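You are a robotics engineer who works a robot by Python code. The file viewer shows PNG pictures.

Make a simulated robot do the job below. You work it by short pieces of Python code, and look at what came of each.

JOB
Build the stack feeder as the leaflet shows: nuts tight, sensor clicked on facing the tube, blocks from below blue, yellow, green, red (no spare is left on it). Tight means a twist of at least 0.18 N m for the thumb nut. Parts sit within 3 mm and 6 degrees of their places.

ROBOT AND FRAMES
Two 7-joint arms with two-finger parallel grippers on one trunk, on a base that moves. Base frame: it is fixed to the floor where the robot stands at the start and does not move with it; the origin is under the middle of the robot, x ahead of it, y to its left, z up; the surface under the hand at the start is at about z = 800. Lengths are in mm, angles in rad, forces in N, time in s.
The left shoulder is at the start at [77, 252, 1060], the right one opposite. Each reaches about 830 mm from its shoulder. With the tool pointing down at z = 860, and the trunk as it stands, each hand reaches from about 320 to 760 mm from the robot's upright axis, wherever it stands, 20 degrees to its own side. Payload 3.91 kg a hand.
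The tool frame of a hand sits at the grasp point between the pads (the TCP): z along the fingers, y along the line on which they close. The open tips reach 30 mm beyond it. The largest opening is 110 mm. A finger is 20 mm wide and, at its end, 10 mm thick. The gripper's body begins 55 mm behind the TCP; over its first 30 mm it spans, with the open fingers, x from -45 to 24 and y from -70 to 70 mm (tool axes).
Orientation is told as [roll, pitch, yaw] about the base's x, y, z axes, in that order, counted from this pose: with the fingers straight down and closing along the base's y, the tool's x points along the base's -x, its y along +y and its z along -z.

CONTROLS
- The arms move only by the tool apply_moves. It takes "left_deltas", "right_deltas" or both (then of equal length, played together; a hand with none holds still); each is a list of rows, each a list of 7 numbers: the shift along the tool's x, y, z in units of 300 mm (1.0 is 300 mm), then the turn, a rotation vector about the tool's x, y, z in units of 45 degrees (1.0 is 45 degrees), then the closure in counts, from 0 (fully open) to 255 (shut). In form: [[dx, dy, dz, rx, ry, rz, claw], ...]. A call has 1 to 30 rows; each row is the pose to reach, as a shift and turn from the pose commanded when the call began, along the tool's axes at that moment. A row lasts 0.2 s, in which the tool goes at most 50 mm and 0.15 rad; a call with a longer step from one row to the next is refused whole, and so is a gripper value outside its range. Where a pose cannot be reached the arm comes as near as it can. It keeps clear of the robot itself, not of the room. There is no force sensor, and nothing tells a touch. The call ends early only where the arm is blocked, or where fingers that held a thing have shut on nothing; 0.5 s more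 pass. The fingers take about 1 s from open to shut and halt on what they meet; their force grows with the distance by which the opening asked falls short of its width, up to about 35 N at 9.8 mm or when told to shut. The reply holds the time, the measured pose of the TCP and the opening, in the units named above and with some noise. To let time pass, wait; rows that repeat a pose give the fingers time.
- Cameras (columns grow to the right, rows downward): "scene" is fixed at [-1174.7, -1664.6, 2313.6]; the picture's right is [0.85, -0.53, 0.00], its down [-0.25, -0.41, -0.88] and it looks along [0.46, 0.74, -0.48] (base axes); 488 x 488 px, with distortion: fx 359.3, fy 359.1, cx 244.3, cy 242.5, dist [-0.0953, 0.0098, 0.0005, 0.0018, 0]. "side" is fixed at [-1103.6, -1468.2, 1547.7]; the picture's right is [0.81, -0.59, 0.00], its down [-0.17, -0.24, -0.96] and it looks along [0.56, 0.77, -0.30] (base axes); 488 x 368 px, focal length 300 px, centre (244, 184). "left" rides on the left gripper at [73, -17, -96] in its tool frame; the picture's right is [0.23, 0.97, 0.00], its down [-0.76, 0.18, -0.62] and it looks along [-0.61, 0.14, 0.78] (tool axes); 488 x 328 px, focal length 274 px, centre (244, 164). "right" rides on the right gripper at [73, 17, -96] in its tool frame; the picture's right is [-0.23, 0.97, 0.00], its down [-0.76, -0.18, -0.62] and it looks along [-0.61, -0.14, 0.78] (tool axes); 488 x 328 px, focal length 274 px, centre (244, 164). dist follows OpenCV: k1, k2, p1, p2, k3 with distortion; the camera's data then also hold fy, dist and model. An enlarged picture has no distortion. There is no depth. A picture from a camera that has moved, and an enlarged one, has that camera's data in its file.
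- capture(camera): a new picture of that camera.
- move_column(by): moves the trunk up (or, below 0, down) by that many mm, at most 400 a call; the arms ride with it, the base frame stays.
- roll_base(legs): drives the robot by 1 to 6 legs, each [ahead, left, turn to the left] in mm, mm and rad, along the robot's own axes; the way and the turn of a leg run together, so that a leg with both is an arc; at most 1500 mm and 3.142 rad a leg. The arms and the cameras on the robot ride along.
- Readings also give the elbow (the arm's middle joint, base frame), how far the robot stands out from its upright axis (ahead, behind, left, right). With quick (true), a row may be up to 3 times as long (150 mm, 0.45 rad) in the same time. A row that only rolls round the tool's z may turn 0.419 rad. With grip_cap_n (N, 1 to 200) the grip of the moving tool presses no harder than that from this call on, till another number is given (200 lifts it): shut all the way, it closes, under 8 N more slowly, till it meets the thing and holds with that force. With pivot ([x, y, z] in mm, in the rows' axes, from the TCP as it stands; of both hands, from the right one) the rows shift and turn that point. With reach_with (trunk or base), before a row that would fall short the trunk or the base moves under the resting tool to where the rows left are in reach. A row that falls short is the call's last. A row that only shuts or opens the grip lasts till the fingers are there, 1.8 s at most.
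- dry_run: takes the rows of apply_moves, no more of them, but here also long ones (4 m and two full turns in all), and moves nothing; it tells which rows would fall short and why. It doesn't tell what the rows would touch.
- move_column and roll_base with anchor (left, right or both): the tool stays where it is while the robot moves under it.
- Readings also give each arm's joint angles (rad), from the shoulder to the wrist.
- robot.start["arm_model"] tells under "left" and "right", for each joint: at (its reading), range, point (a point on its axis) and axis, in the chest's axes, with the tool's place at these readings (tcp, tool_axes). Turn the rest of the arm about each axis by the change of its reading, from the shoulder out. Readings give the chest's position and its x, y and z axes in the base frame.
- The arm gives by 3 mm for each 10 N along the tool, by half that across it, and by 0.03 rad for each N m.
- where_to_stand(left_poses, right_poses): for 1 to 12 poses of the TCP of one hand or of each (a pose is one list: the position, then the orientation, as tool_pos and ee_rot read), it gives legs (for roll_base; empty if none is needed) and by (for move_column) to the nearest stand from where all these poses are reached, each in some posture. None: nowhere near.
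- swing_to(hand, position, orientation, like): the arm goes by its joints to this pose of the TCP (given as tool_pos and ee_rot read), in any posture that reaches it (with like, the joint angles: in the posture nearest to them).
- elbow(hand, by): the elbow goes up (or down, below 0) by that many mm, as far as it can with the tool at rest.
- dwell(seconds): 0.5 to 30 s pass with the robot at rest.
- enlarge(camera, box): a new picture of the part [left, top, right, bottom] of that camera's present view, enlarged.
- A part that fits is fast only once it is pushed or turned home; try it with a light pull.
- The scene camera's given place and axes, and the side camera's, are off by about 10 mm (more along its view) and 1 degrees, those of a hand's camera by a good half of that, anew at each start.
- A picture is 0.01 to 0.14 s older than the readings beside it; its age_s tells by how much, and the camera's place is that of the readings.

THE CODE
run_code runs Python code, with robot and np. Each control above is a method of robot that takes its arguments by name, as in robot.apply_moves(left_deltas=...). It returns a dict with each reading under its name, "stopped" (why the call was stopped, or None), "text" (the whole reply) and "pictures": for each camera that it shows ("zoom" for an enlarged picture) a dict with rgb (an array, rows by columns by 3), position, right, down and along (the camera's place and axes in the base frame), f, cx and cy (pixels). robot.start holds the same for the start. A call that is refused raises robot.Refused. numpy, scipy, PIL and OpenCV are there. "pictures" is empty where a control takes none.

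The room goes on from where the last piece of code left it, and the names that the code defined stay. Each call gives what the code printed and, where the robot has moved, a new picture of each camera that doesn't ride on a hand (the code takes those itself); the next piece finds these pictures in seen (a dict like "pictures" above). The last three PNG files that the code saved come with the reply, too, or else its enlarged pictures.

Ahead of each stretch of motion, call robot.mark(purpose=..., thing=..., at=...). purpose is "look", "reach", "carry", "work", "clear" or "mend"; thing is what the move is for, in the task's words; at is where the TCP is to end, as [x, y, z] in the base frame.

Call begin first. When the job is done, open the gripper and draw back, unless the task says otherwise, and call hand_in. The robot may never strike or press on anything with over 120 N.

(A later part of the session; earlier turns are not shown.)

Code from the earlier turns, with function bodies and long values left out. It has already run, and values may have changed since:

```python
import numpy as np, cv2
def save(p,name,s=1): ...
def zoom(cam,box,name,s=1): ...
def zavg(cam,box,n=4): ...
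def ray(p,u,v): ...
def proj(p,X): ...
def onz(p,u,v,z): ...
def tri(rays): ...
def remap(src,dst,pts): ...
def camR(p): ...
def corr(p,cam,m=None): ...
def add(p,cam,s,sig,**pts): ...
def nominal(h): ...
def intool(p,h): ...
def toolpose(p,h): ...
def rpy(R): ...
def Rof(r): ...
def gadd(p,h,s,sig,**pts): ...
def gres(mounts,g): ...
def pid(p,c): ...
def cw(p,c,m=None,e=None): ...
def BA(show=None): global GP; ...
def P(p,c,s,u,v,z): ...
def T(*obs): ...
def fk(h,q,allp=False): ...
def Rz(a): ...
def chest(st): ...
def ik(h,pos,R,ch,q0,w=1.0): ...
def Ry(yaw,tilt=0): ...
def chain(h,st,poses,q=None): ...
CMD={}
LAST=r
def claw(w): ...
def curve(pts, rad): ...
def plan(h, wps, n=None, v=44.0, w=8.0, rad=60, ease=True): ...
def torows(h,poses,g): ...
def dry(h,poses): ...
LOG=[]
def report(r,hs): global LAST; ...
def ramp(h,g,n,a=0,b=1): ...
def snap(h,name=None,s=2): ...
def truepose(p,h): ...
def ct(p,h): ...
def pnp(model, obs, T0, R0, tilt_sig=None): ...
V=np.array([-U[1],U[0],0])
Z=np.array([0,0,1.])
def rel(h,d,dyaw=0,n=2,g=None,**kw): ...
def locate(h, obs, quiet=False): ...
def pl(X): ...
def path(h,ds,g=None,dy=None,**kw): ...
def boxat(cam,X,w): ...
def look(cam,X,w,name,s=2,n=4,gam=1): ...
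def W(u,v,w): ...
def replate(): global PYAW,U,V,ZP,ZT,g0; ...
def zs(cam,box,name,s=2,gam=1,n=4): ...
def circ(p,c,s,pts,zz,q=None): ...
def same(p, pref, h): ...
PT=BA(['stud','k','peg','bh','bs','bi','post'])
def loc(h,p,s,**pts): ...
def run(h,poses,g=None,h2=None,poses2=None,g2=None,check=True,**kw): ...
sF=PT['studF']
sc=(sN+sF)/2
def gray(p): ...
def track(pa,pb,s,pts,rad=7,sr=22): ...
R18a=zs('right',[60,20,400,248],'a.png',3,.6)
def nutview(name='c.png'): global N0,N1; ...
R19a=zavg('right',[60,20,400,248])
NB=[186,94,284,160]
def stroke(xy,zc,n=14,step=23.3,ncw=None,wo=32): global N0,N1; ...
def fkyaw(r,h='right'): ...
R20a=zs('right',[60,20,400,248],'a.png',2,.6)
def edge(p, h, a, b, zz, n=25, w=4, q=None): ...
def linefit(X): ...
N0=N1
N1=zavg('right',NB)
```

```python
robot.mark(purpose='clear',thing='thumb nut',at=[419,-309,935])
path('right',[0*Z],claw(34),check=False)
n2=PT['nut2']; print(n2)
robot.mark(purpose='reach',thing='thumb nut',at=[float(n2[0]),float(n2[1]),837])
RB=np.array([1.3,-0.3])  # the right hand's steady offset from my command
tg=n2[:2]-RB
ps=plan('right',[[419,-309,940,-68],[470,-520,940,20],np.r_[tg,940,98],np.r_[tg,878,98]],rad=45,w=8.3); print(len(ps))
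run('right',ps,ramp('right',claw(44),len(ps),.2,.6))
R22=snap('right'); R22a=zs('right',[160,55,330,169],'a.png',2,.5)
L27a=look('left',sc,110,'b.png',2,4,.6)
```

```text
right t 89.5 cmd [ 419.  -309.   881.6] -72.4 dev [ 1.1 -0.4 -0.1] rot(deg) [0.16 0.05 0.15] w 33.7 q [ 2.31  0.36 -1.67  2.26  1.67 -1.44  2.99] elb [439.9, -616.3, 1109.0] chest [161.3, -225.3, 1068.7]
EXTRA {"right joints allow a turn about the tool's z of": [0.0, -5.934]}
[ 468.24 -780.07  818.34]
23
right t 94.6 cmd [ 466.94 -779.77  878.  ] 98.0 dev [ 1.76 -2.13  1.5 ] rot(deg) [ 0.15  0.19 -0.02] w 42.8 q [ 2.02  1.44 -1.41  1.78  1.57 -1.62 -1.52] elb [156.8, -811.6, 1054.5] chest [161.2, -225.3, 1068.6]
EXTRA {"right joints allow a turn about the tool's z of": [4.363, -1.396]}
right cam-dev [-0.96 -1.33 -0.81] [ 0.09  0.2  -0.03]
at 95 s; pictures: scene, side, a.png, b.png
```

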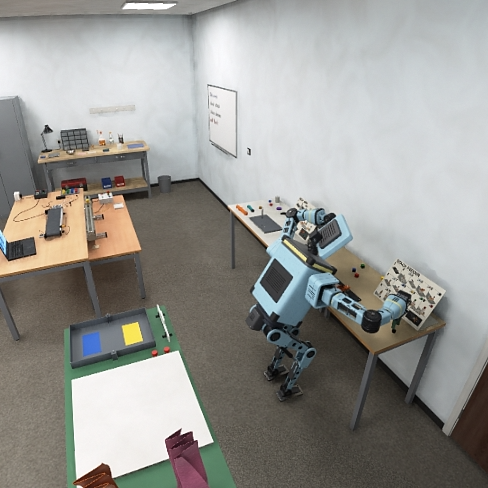

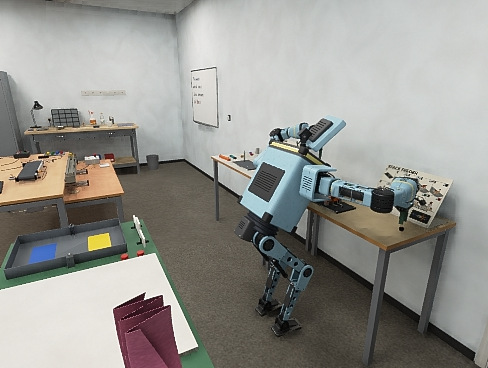

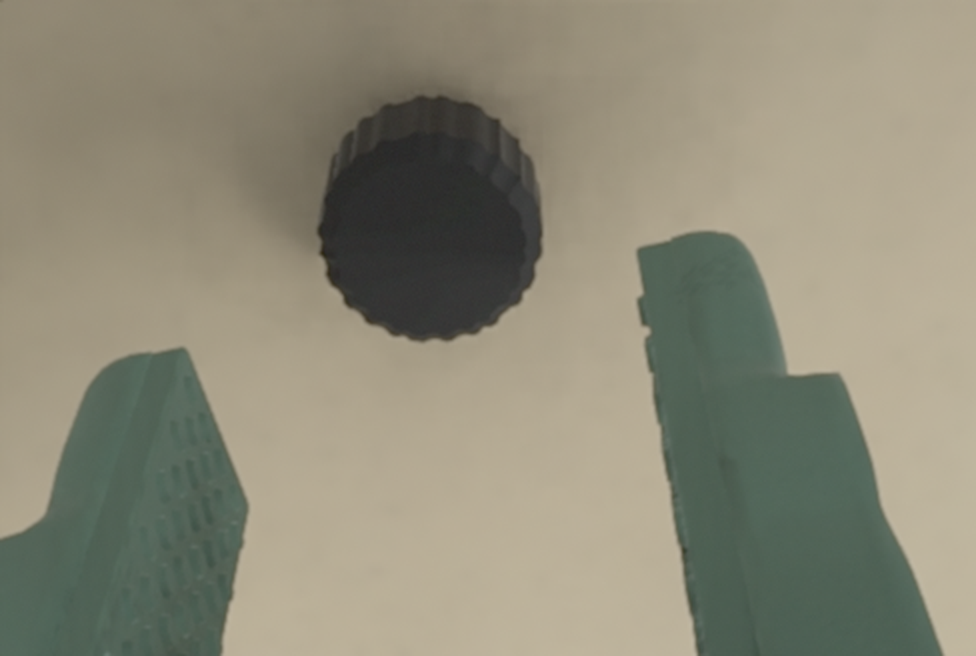

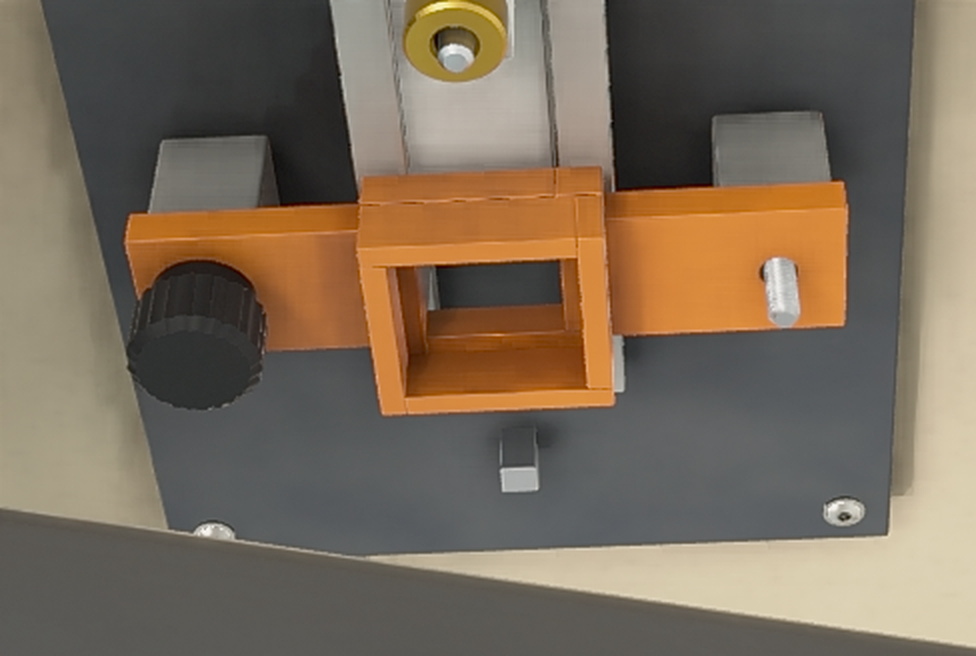

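```python
nq=circ(None,None,2,[(332,235),(338,205),(360,177),(392,160),(425,155),(462,161),(497,184),(520,215),(526,250),(515,290),(490,318),(455,333),(415,335),(378,320),(350,295),(335,265)],878.2-818.3,ct(R22a,'right'))
e=Ry(98)@np.r_[nq[:2],0]; print(e)
tg=CMD['right'][0][:2]+.7*e[:2]
ps=plan('right',[np.r_[tg,836.5,98]],n=4)
run('right',np.r_[ps,ps[-1:]],[claw(38)]*len(ps)+[255],grip_cap_n=200)
R23=snap('right'); R23a=zs('right',[160,70,330,184],'a.png',2,.5)
```

```text
circle [ 0.67 -0.85 10.98] res 0.23
[ 0.93 -0.54  0.  ]
right t 96.2 cmd [ 467.6  -780.15  836.5 ] 98.0 dev [ 1.9  -0.35 -1.2 ] rot(deg) [ 0.15  0.19 -0.02] w 24.6 q [ 1.99  1.43 -1.51  1.78  1.54 -1.5  -1.52] elb [160.9, -813.2, 1051.9] chest [161.4, -227.0, 1071.0]
EXTRA {"right joints allow a turn about the tool's z of": [4.363, -1.396]}
right cam-dev [ 0.16  0.12 -1.94] [ 0.07  0.22 -0.04]
at 96 s; pictures: scene, side, a.png
```

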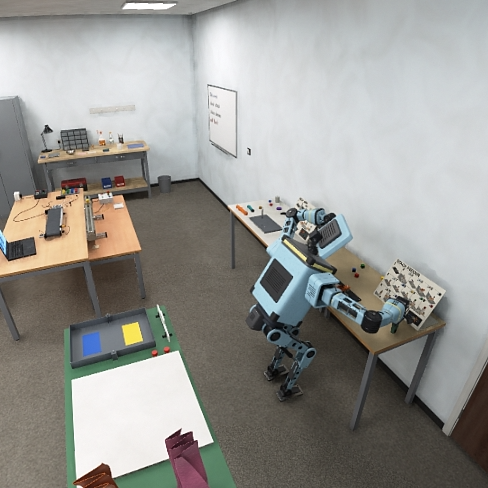

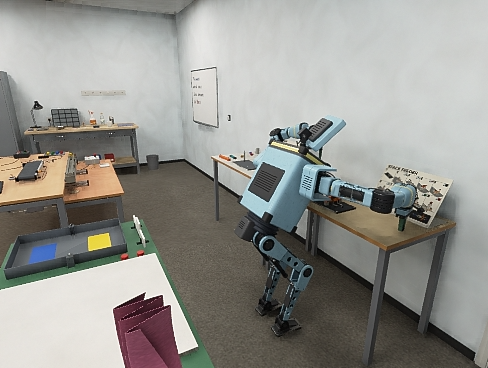

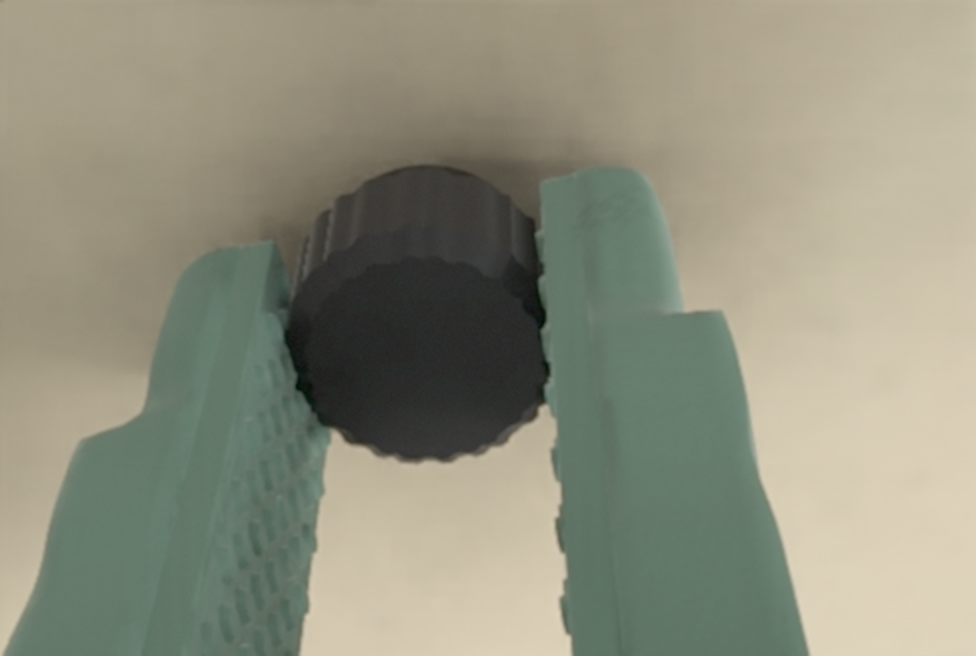

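```python
nt=circ(None,None,2,[(u-1,v+2.5) for u,v in [(311,345),(317,310),(341,280),(372,263),(400,256),(430,255),(465,263),(500,281),(525,312),(538,350),(534,390),(510,423),(478,445),(420,454),(365,439),(334,412),(317,380)]],16.9,ct(R23a,'right'))
Y0=237; tg=(sF-Ry(Y0)@np.r_[nt[:2],0])[:2]-np.array([1.6,-0.1])
robot.mark(purpose='carry',thing='thumb nut',at=[float(sF[0]),float(sF[1]),884])
p0=CMD['right'][0]
ps=plan('right',[np.r_[p0[:2],930,106],np.r_[tg,930,Y0],np.r_[tg,902,Y0]],rad=40,w=8.3); ps=np.r_[ps,[np.r_[tg,898,Y0],np.r_[tg,896,Y0]]]; print(len(ps))
run('right',ps)
R24=snap('right'); R24a=zs('right',[20,20,360,248],'a.png',3,.6)
LB=boxat('left',sF-25*V,100); L28a=zs('left',LB,'b.png',3,.6)
```

```text
circle [ 1.18 -0.09 10.58] res 0.36
21
right t 100.8 cmd [ 528.33 -326.94  896.  ] 237.0 dev [0.97 0.44 1.3 ] rot(deg) [0.14 0.32 0.1 ] w 24.6 q [ 2.15  0.38 -1.49  1.91  1.61 -1.65 -2.77] elb [441.3, -622.2, 1063.2] chest [160.4, -225.8, 1067.4]
EXTRA {"right joints allow a turn about the tool's z of": [5.76, -0.175]}
right cam-dev [-0.44  1.19  0.56] [0.2  0.36 0.02]
at 101 s; pictures: scene, side, a.png, b.png
```

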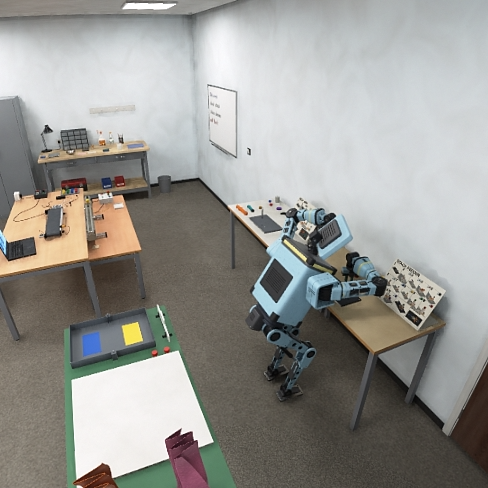

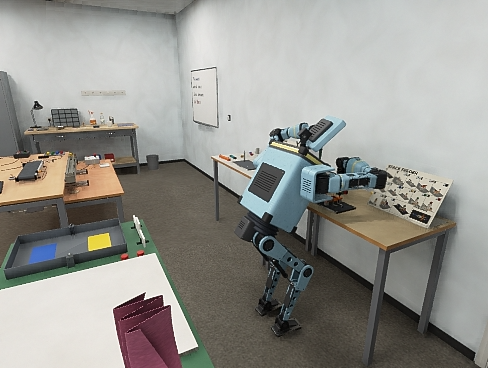

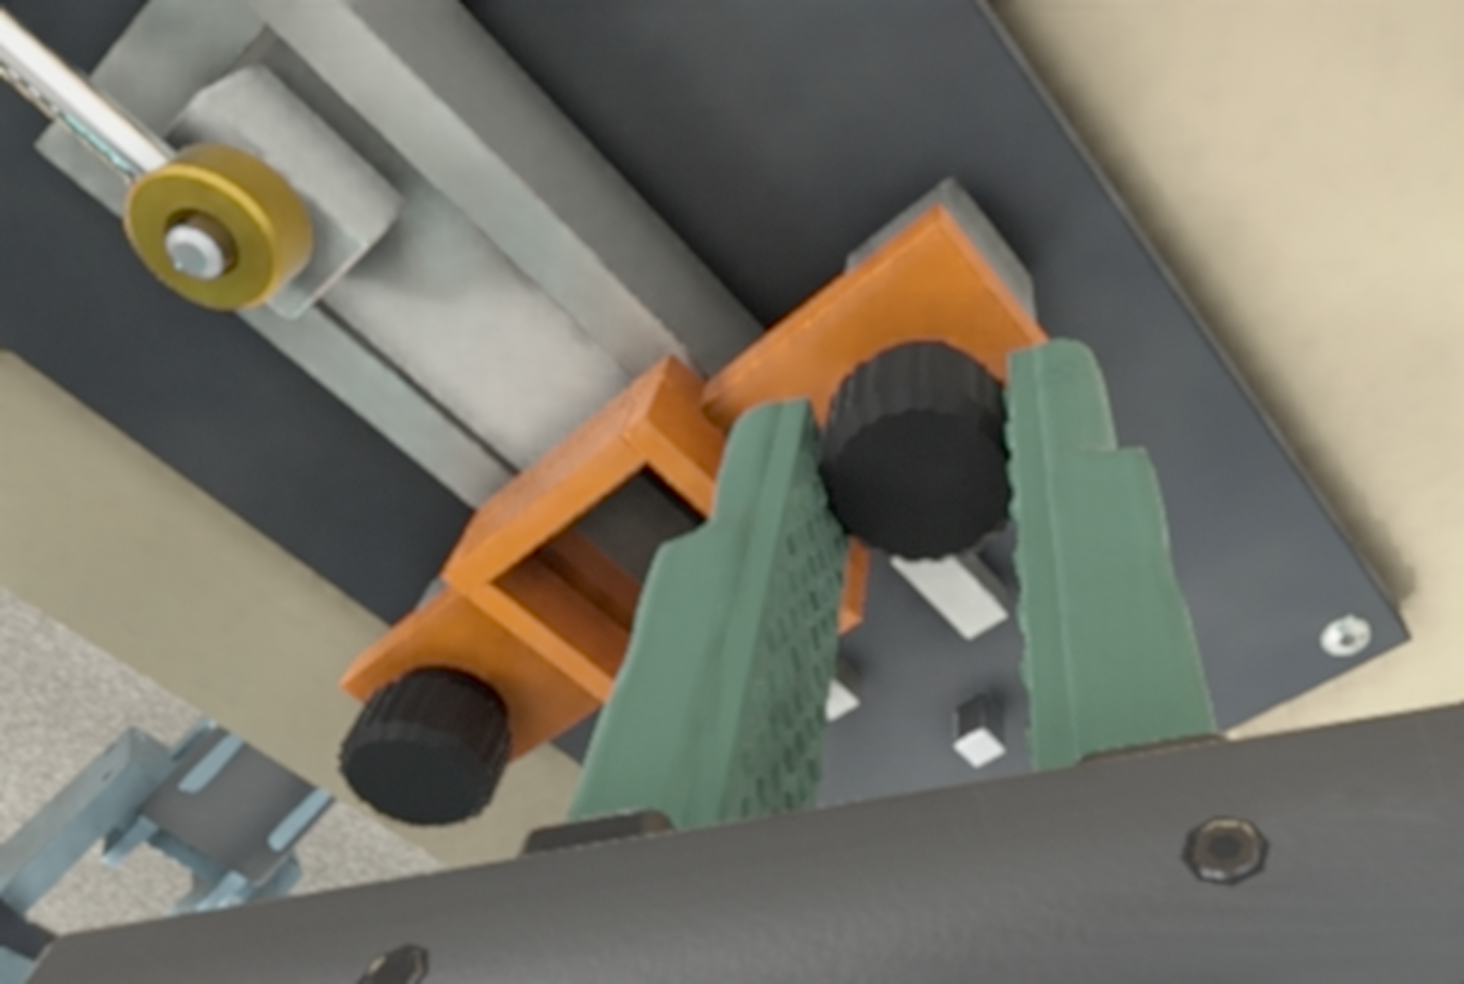

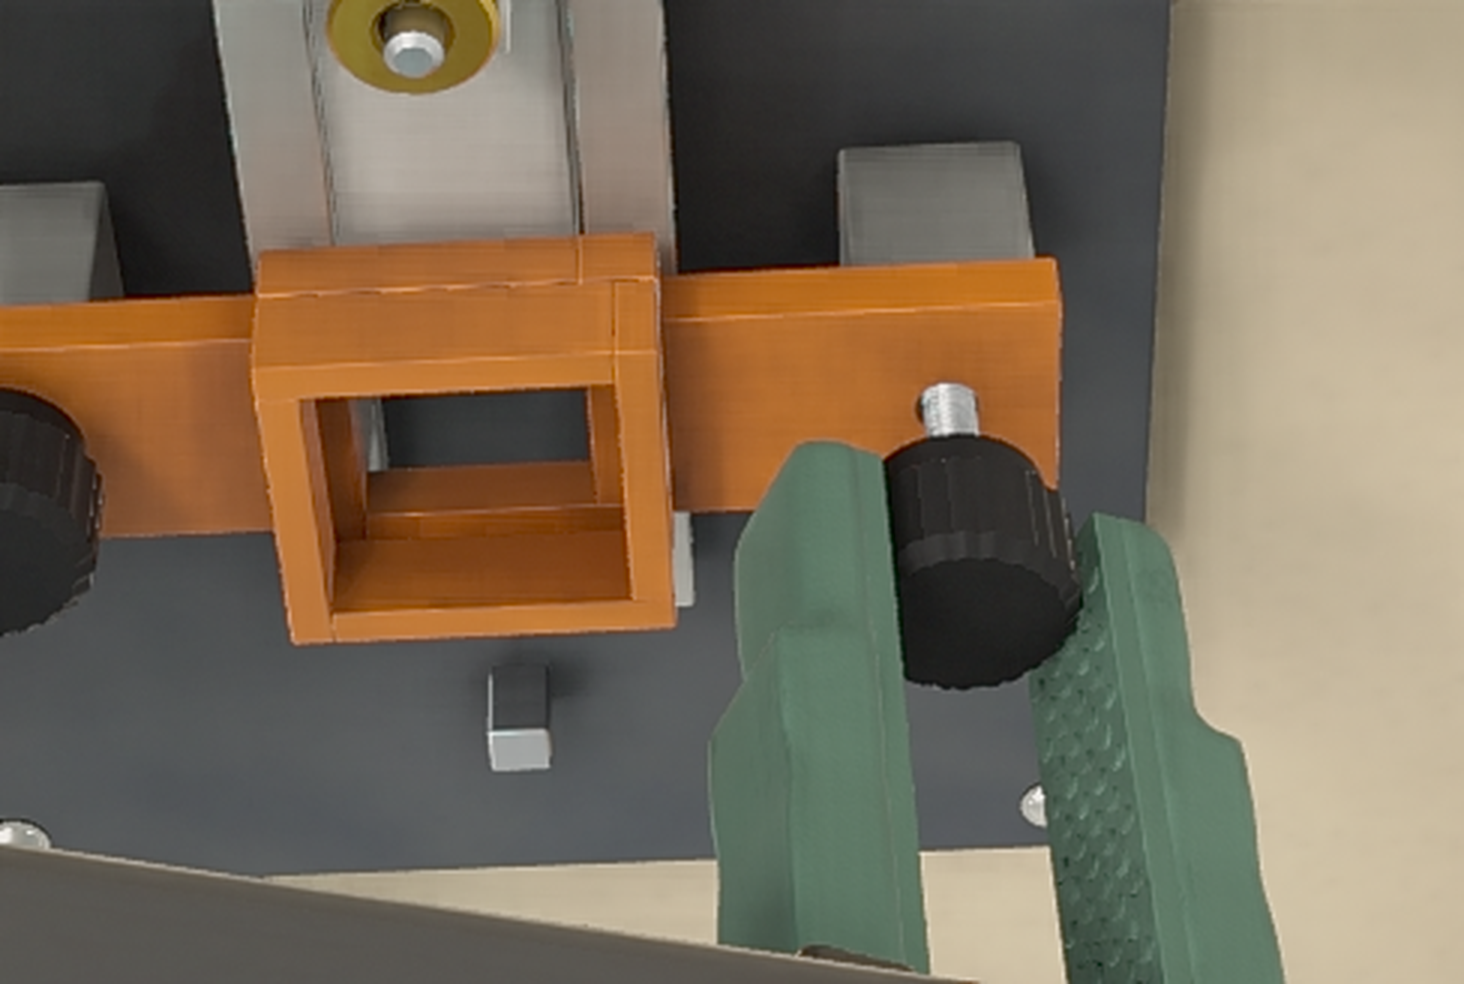

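```python
pts=dict(gN=(34,146),Bi_a=(491,582),Bi_b=(646,463),lFo=(1009,616),lFi=(970,640),peg=(979,748),sD=(1347,638),cD=(1412,637),lNi=(860,703))
t,R=loc('right',R24a,3,**pts)
loc('left',L28a,3,B_c=(677,626),B_d=(294,645),Bi_a=(300,400),Bi_b=(616,383),Bi_c=(632,599),Bi_d=(333,613),peg=(520,749),lFo=(695,605))
X=t+R@nt; print('from right',X-sF,'bottom',t+R@(nt+19.3*Z)-sF)
print('from left',circ(L28a,'left',3,[(900,576),(930,563),(965,558),(1000,564),(1035,580),(1060,603),(1067,625),(1058,650),(1030,671),(995,683),(960,686),(925,681)],X[2])-sF)
```

```text
located [ 529.5  -326.28  896.22] [  -0.37   -0.06 -123.05] dev [1.17 0.66 0.22] e [ 1.61 -0.53 -0.34] res 1.75
located [ 539.59  -69.13 1080.77] [   0.01    0.   -114.97] dev [-0.41  0.87  0.77] e [ 0.07  0.05 -0.34] res 2.47
from right [-0.53  0.8  21.89] bottom [-0.65  0.85  2.59]
circle [ 529.94 -325.57   10.56] res 0.67
from left [-0.56  0.43 21.89]
at 101 s; pictures: none, as the robot has not moved
```

```python
c=np.array([0.25,-0.25,0])
path('right',[c-1*Z,c-3*Z,c-6*Z])
R25a=zavg('right',[20,20,360,248]); pts=track(R24a,R25a,3,pts); t,R=loc('right',R25a,3,**pts); b=t+R@(nt+19.3*Z)-sF; print(len(pts),'bottom',b)
if b[2]<-2.3:
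    path('right',[-4*Z,-7.5*Z,-9.3*Z])
    R26a=zavg('right',[20,20,360,248]); pts=track(R25a,R26a,3,pts); t,R=loc('right',R26a,3,**pts); b=t+R@(nt+19.3*Z)-sF; print(len(pts),'bottom',b)
L29a=zs('left',LB,'b.png',2,.6)
```

```text
right t 101.8 cmd [ 528.58 -327.19  890.  ] 237.0 dev [1.62 0.49 0.8 ] rot(deg) [ 0.12  0.4  -0.01] w 24.6 q [ 2.13  0.38 -1.5   1.91  1.6  -1.64 -2.77] elb [439.8, -624.4, 1057.5] chest [160.3, -225.8, 1067.4]
EXTRA {"right joints allow a turn about the tool's z of": [5.76, -0.175]}
located [ 529.66 -326.87  890.2 ] [  -0.37   -0.08 -123.04] dev [1.07 0.31 0.2 ] e [2.06 0.12 0.21] res 1.81
9 bottom [-0.5   0.25 -3.43]
right t 102.5 cmd [ 528.58 -327.19  880.7 ] 237.0 dev [ 1.82 -1.01  4.6 ] rot(deg) [ 0.12  0.4  -0.01] w 24.6 q [ 2.12  0.38 -1.5   1.91  1.58 -1.64 -2.77] elb [439.2, -622.3, 1053.8] chest [160.5, -226.2, 1069.2]
EXTRA {"right joints allow a turn about the tool's z of": [5.76, -0.175]}
located [ 529.68 -327.48  884.02] [  -0.32   -0.02 -123.05] dev [ 1.09 -0.3   3.32] e [ 1.18 -0.68 -0.16] res 1.64
7 bottom [-0.43 -0.35 -9.61]
at 103 s; pictures: scene, side, b.png
```

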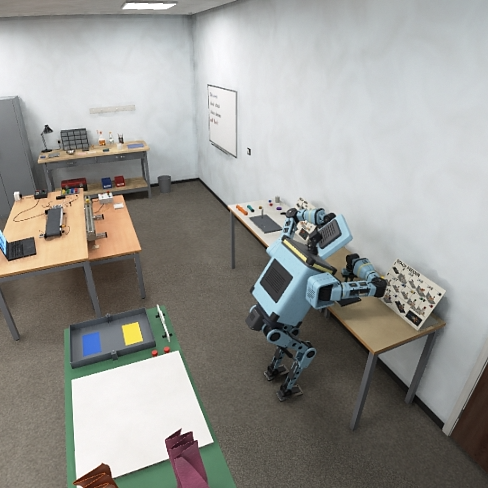

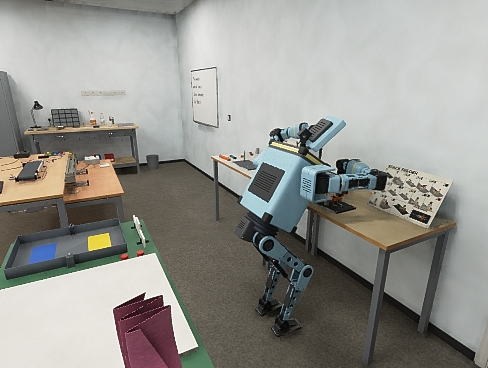

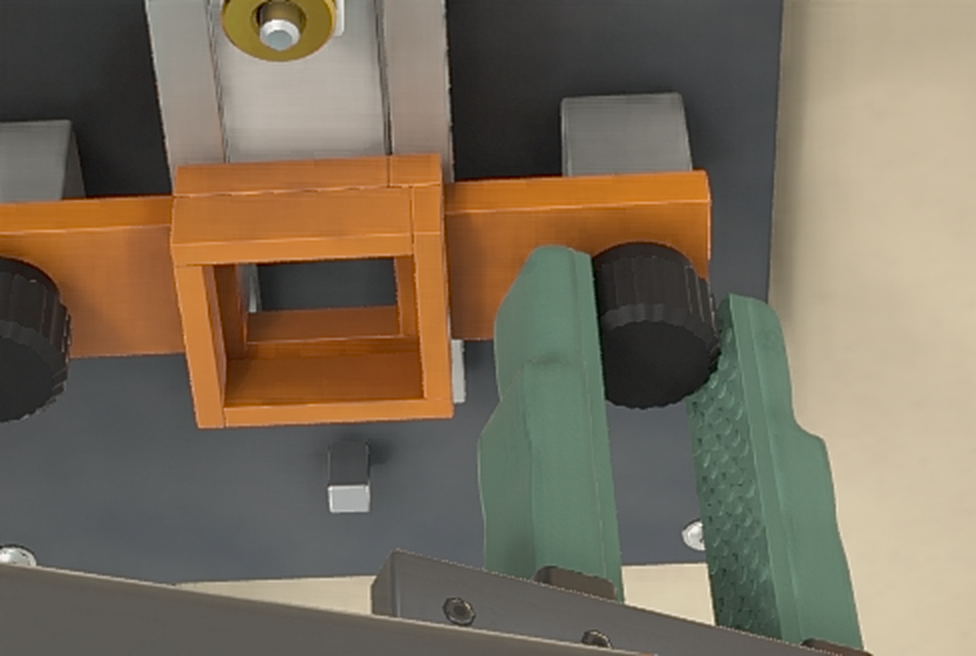

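```python
robot.mark(purpose='work',thing='thumb nut',at=[float(sF[0]),float(sF[1]),882])
xy=[529.3,-326.2]; CR=(190,430)
run('right',[np.r_[xy,880.9,237-i*23.5] for i in range(15)],check=False); snap('right')
L30a=zs('left',LB,'a.png',2,.6)
stroke(xy,882.3,step=23.5)
```

```text
right t 106.0 cmd [ 529.3 -326.2  880.9] -92.0 dev [ 1.7 -0.8  4.5] rot(deg) [-0.06  0.   -0.13] w 24.7 q [ 2.14  0.38 -1.53  1.91  1.59 -1.61  2.98] elb [440.4, -622.8, 1062.0] chest [160.6, -226.6, 1069.5]
EXTRA {"right joints allow a turn about the tool's z of": [0.0, -5.934]}
right cam-dev [-0.42 -0.54  2.1 ] [-0.01 -0.04 -0.11]
right t 109.8 cmd [ 529.3 -326.2  882.3] 237.0 dev [ 0.1 -0.1 -0.1] rot(deg) [ 0.06 -0.11 -0.19] w 24.4 q [ 2.11  0.38 -1.5   1.91  1.57 -1.64 -2.76] elb [442.4, -621.3, 1051.1] chest [161.6, -226.5, 1068.0]
EXTRA {"right joints allow a turn about the tool's z of": [5.76, -0.175]}
right t 113.0 cmd [ 529.3 -326.2  882.3] -92.0 dev [ 1.4 -1.1 -1. ] rot(deg) [ 0.06 -0.    0.1 ] w 24.5 q [ 2.14  0.38 -1.52  1.91  1.58 -1.61  2.98] elb [438.4, -620.0, 1056.9] chest [162.0, -226.2, 1068.0]
EXTRA {"right joints allow a turn about the tool's z of": [0.0, -5.934]}
right cam-dev [-0.42 -1.06 -1.2 ] [ 0.08 -0.01  0.08]
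at 113 s; pictures: scene, side, a.png, c.png, b.png
```

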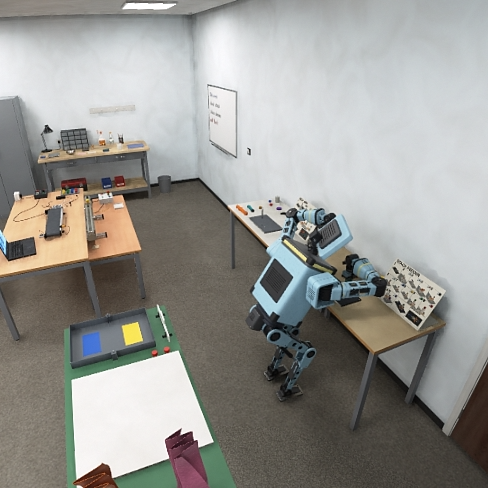

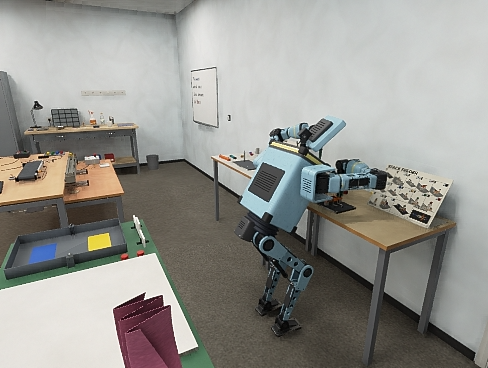

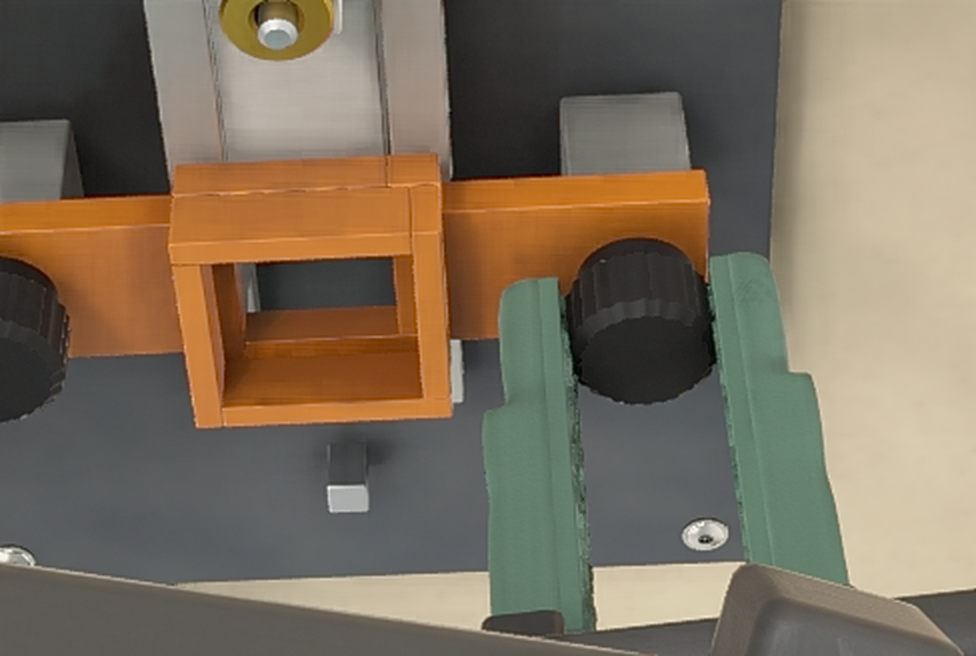

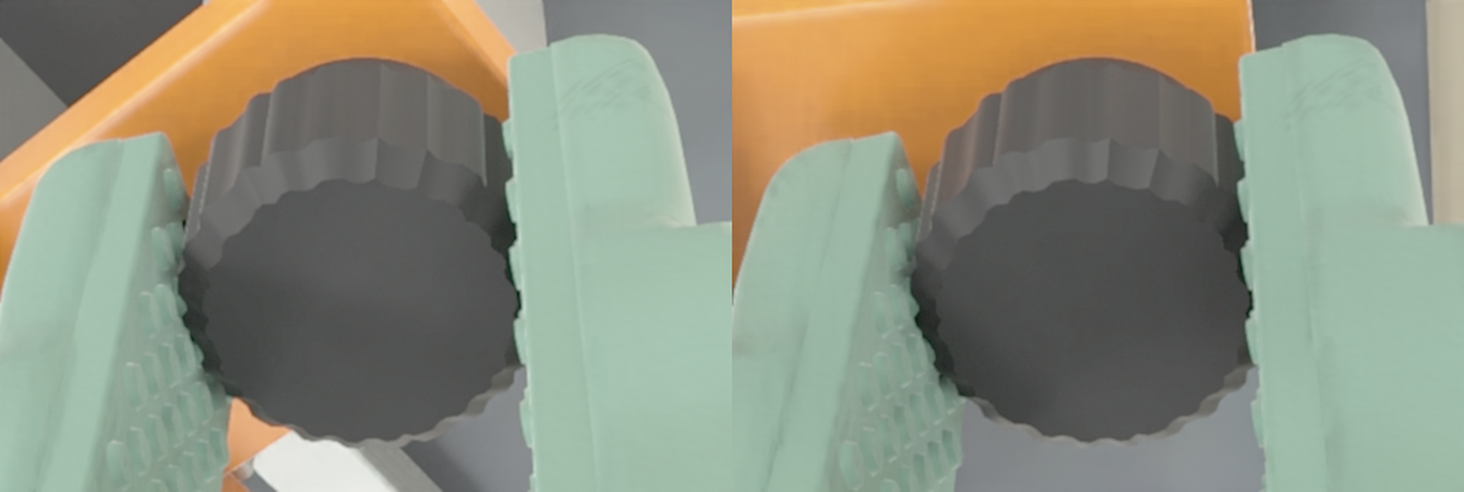

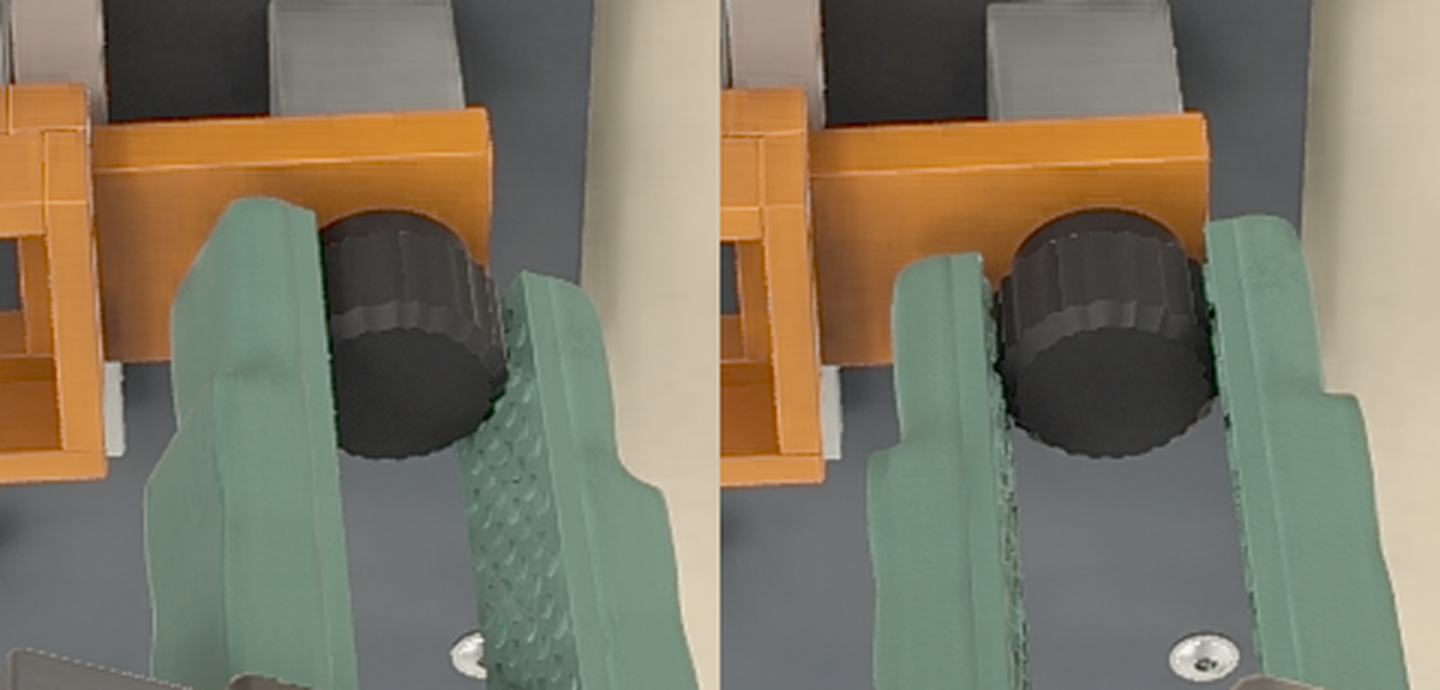

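```python
stroke(xy,882.3,step=23.5)
```

```text
right t 117.2 cmd [ 529.3 -326.2  882.3] 237.0 dev [1.  0.2 0.7] rot(deg) [ 0.14  0.11 -0.01] w 24.6 q [ 2.12  0.38 -1.5   1.91  1.57 -1.63 -2.77] elb [441.8, -619.7, 1055.5] chest [161.6, -226.6, 1068.4]
EXTRA {"right joints allow a turn about the tool's z of": [5.76, -0.175]}
right t 120.5 cmd [ 529.3 -326.2  882.3] -92.0 dev [ 0.6  1.  -1.2] rot(deg) [ 0.11 -0.06 -0.3 ] w 24.5 q [ 2.14  0.38 -1.52  1.91  1.58 -1.61  2.98] elb [441.3, -620.8, 1056.4] chest [161.8, -226.3, 1067.6]
EXTRA {"right joints allow a turn about the tool's z of": [0.0, -5.934]}
right cam-dev [-0.87  0.81 -0.51] [ 0.14 -0.11 -0.41]
at 120 s; pictures: scene, side, c.png, b.png
```

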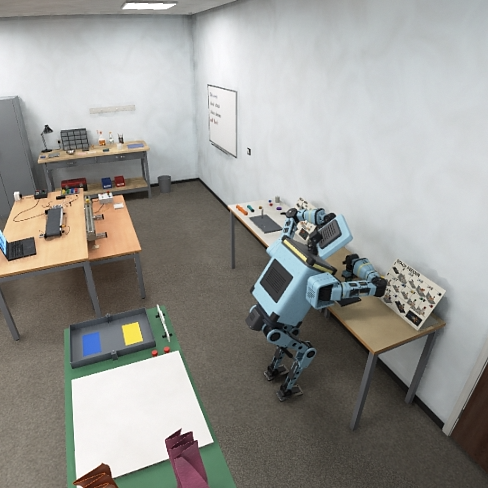

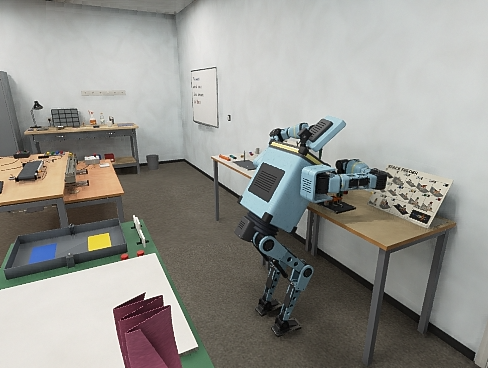

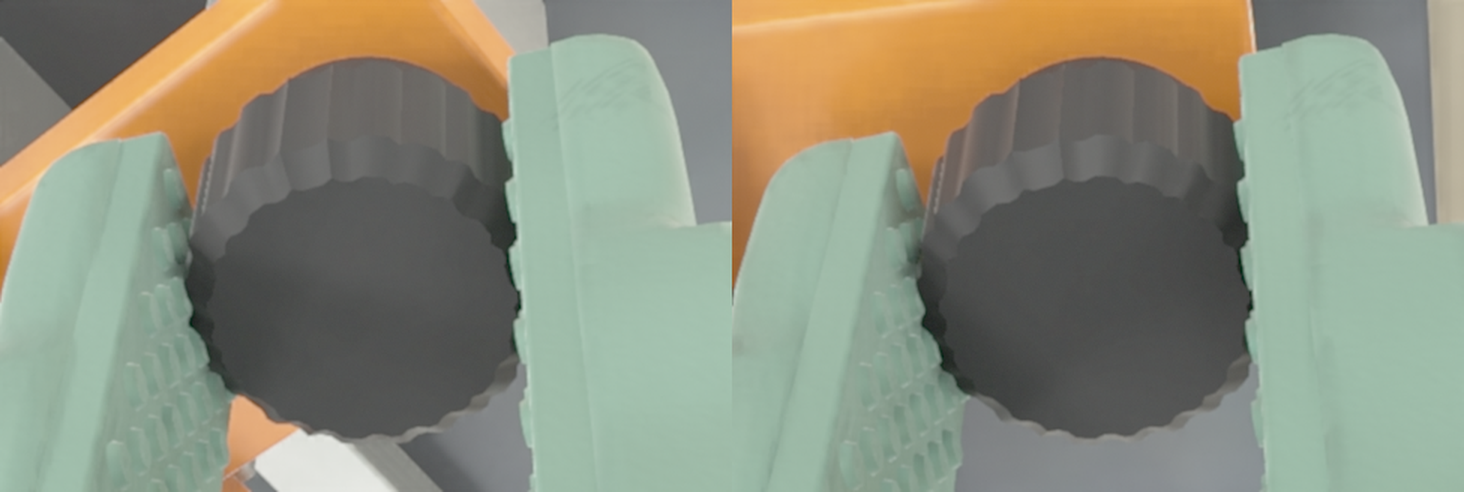

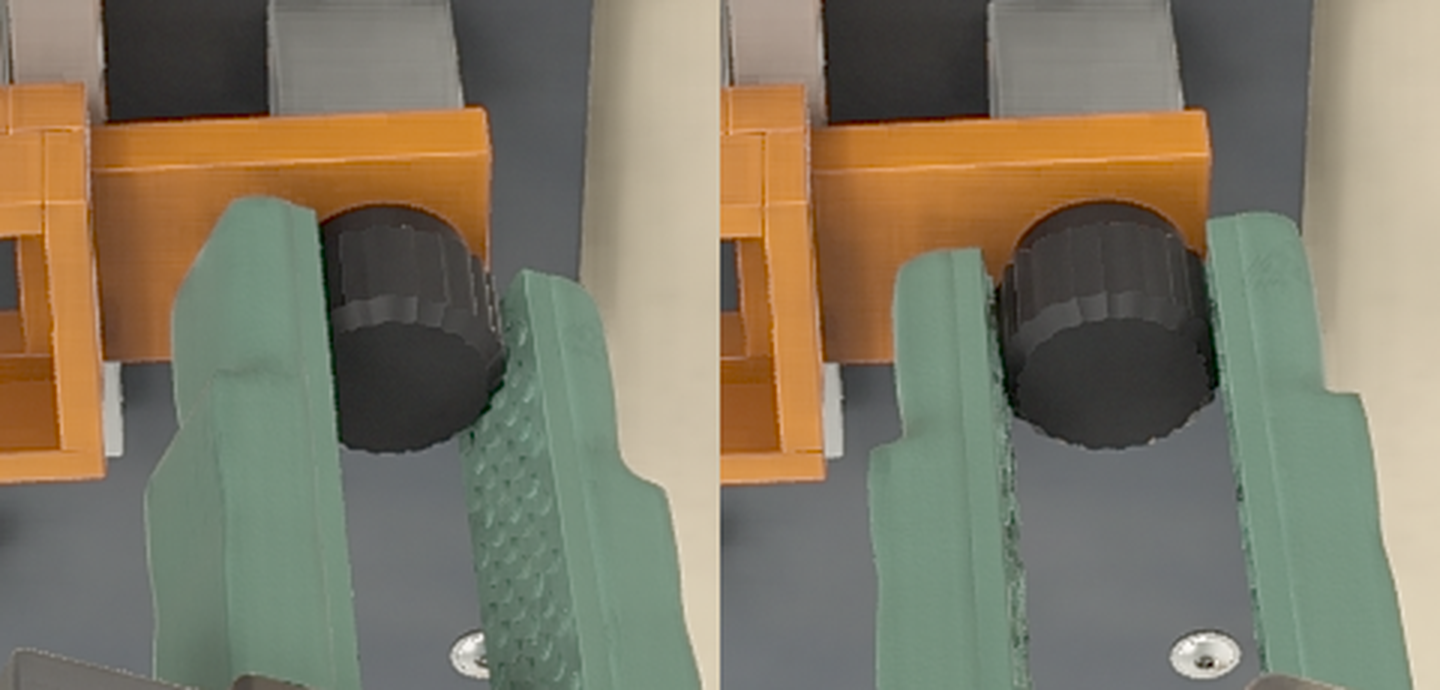

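```python
stroke(xy,882.3,step=23.5,ncw=6)
```

```text
right t 124.6 cmd [ 529.3 -326.2  882.3] 237.0 dev [1.7 0.4 0.9] rot(deg) [0.19 0.08 0.22] w 24.5 q [ 2.12  0.38 -1.51  1.91  1.58 -1.63 -2.77] elb [440.2, -617.8, 1054.5] chest [161.5, -226.5, 1068.2]
EXTRA {"right joints allow a turn about the tool's z of": [5.76, -0.175]}
right t 126.3 cmd [ 529.3 -326.2  882.3] 96.0 dev [1.6 0.2 0.5] rot(deg) [0.06 0.01 0.43] w 25.0 q [ 2.12  0.38 -1.51  1.91  1.58 -1.62 -0.31] elb [440.2, -621.7, 1056.9] chest [160.2, -226.8, 1070.1]
EXTRA {"right joints allow a turn about the tool's z of": [3.316, -2.618]}
right cam-dev [-0.31  0.6  -1.13] [-0.09  0.02  0.51]
at 126 s; pictures: scene, side, c.png, b.png
```

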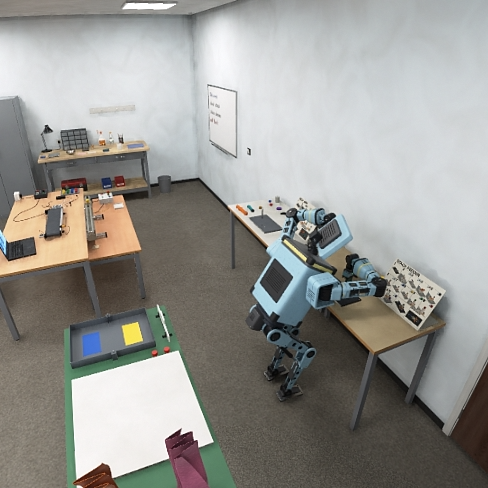

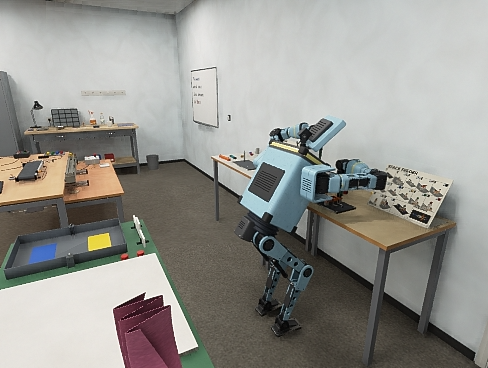

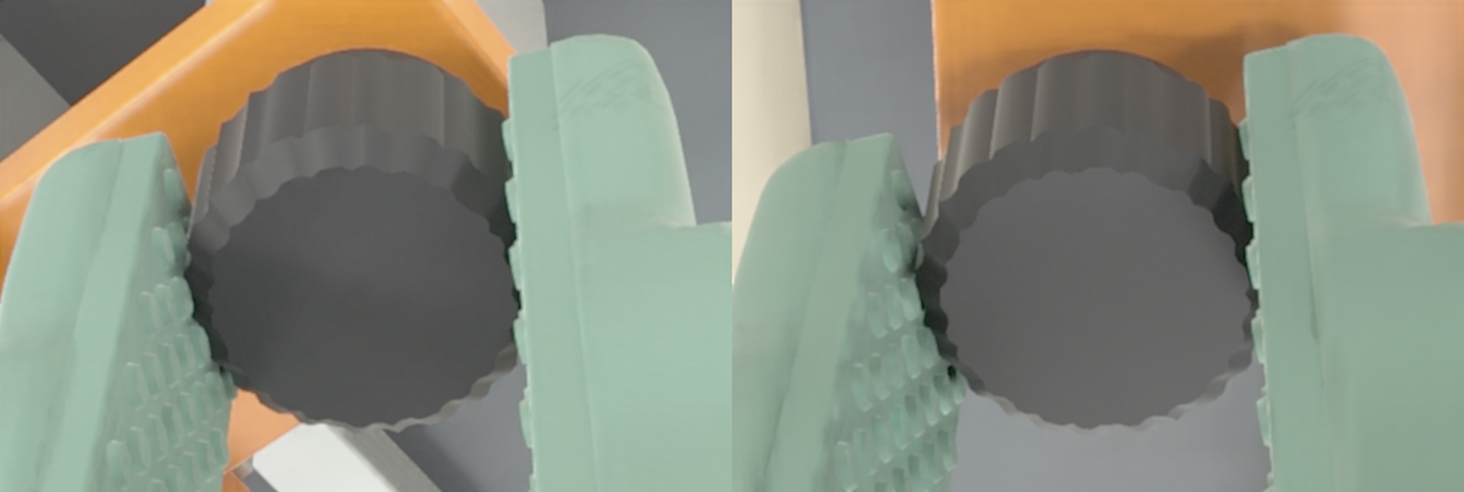

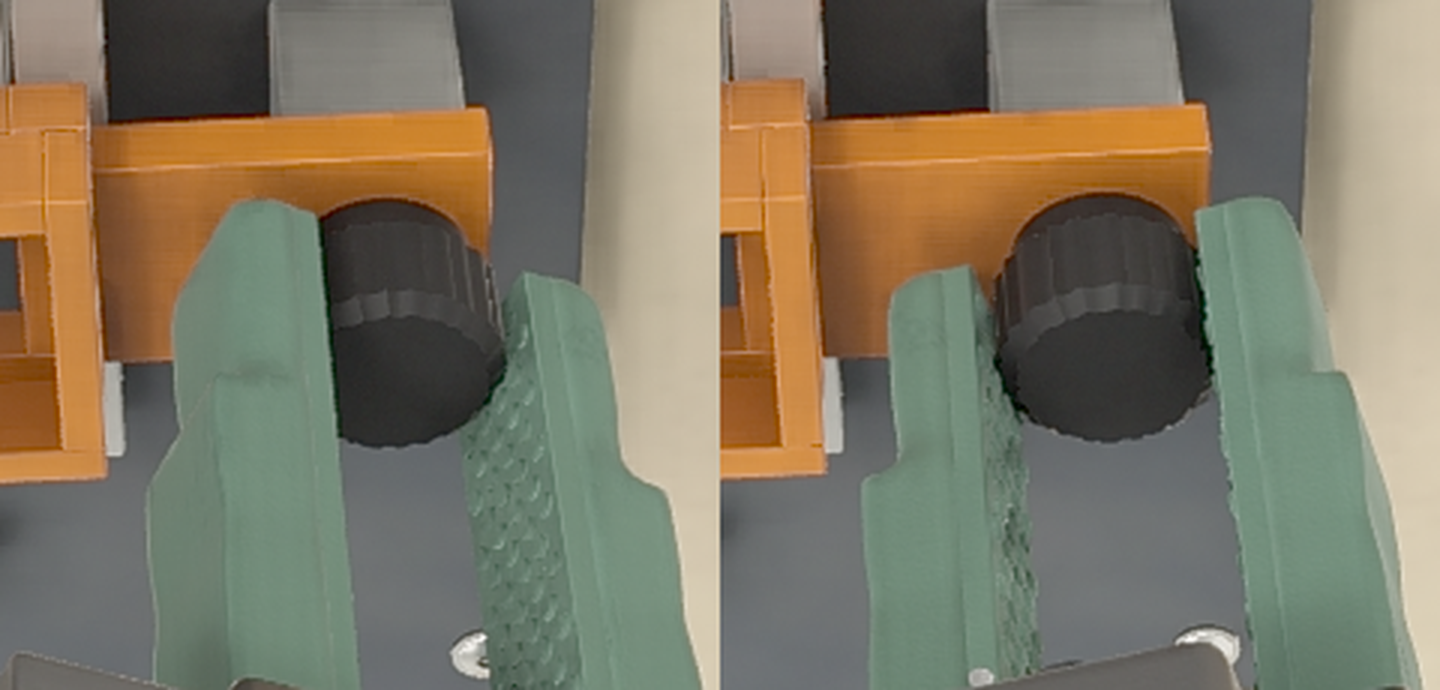

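```python
A=zavg('left',LB)
path('right',[0*Z]*2,255,dy=[-3.5,-7],check=False)
N0=N1; N1=zavg('right',NB); snap('right'); save({'rgb':255*(np.concatenate([N0['rgb'],N1['rgb']],1)/255)**.45},'c.png',1.5)
B=zavg('left',LB); save({'rgb':255*(np.concatenate([A['rgb'][90:220,260:380],B['rgb'][90:220,260:380]],1)/255)**.45},'b.png',5)
```

```text
right t 126.9 cmd [ 529.3 -326.2  882.3] 89.0 dev [1.6 0.2 0.5] rot(deg) [-0.06  0.    0.32] w 24.4 q [ 2.12  0.38 -1.51  1.91  1.57 -1.63 -0.18] elb [439.7, -622.2, 1052.4] chest [160.3, -226.7, 1070.0]
EXTRA {"right joints allow a turn about the tool's z of": [3.142, -2.793]}
right cam-dev [ 0.83 -0.29 -1.65] [-0.04 -0.01  0.28]
at 127 s; pictures: scene, side, c.png, b.png
```

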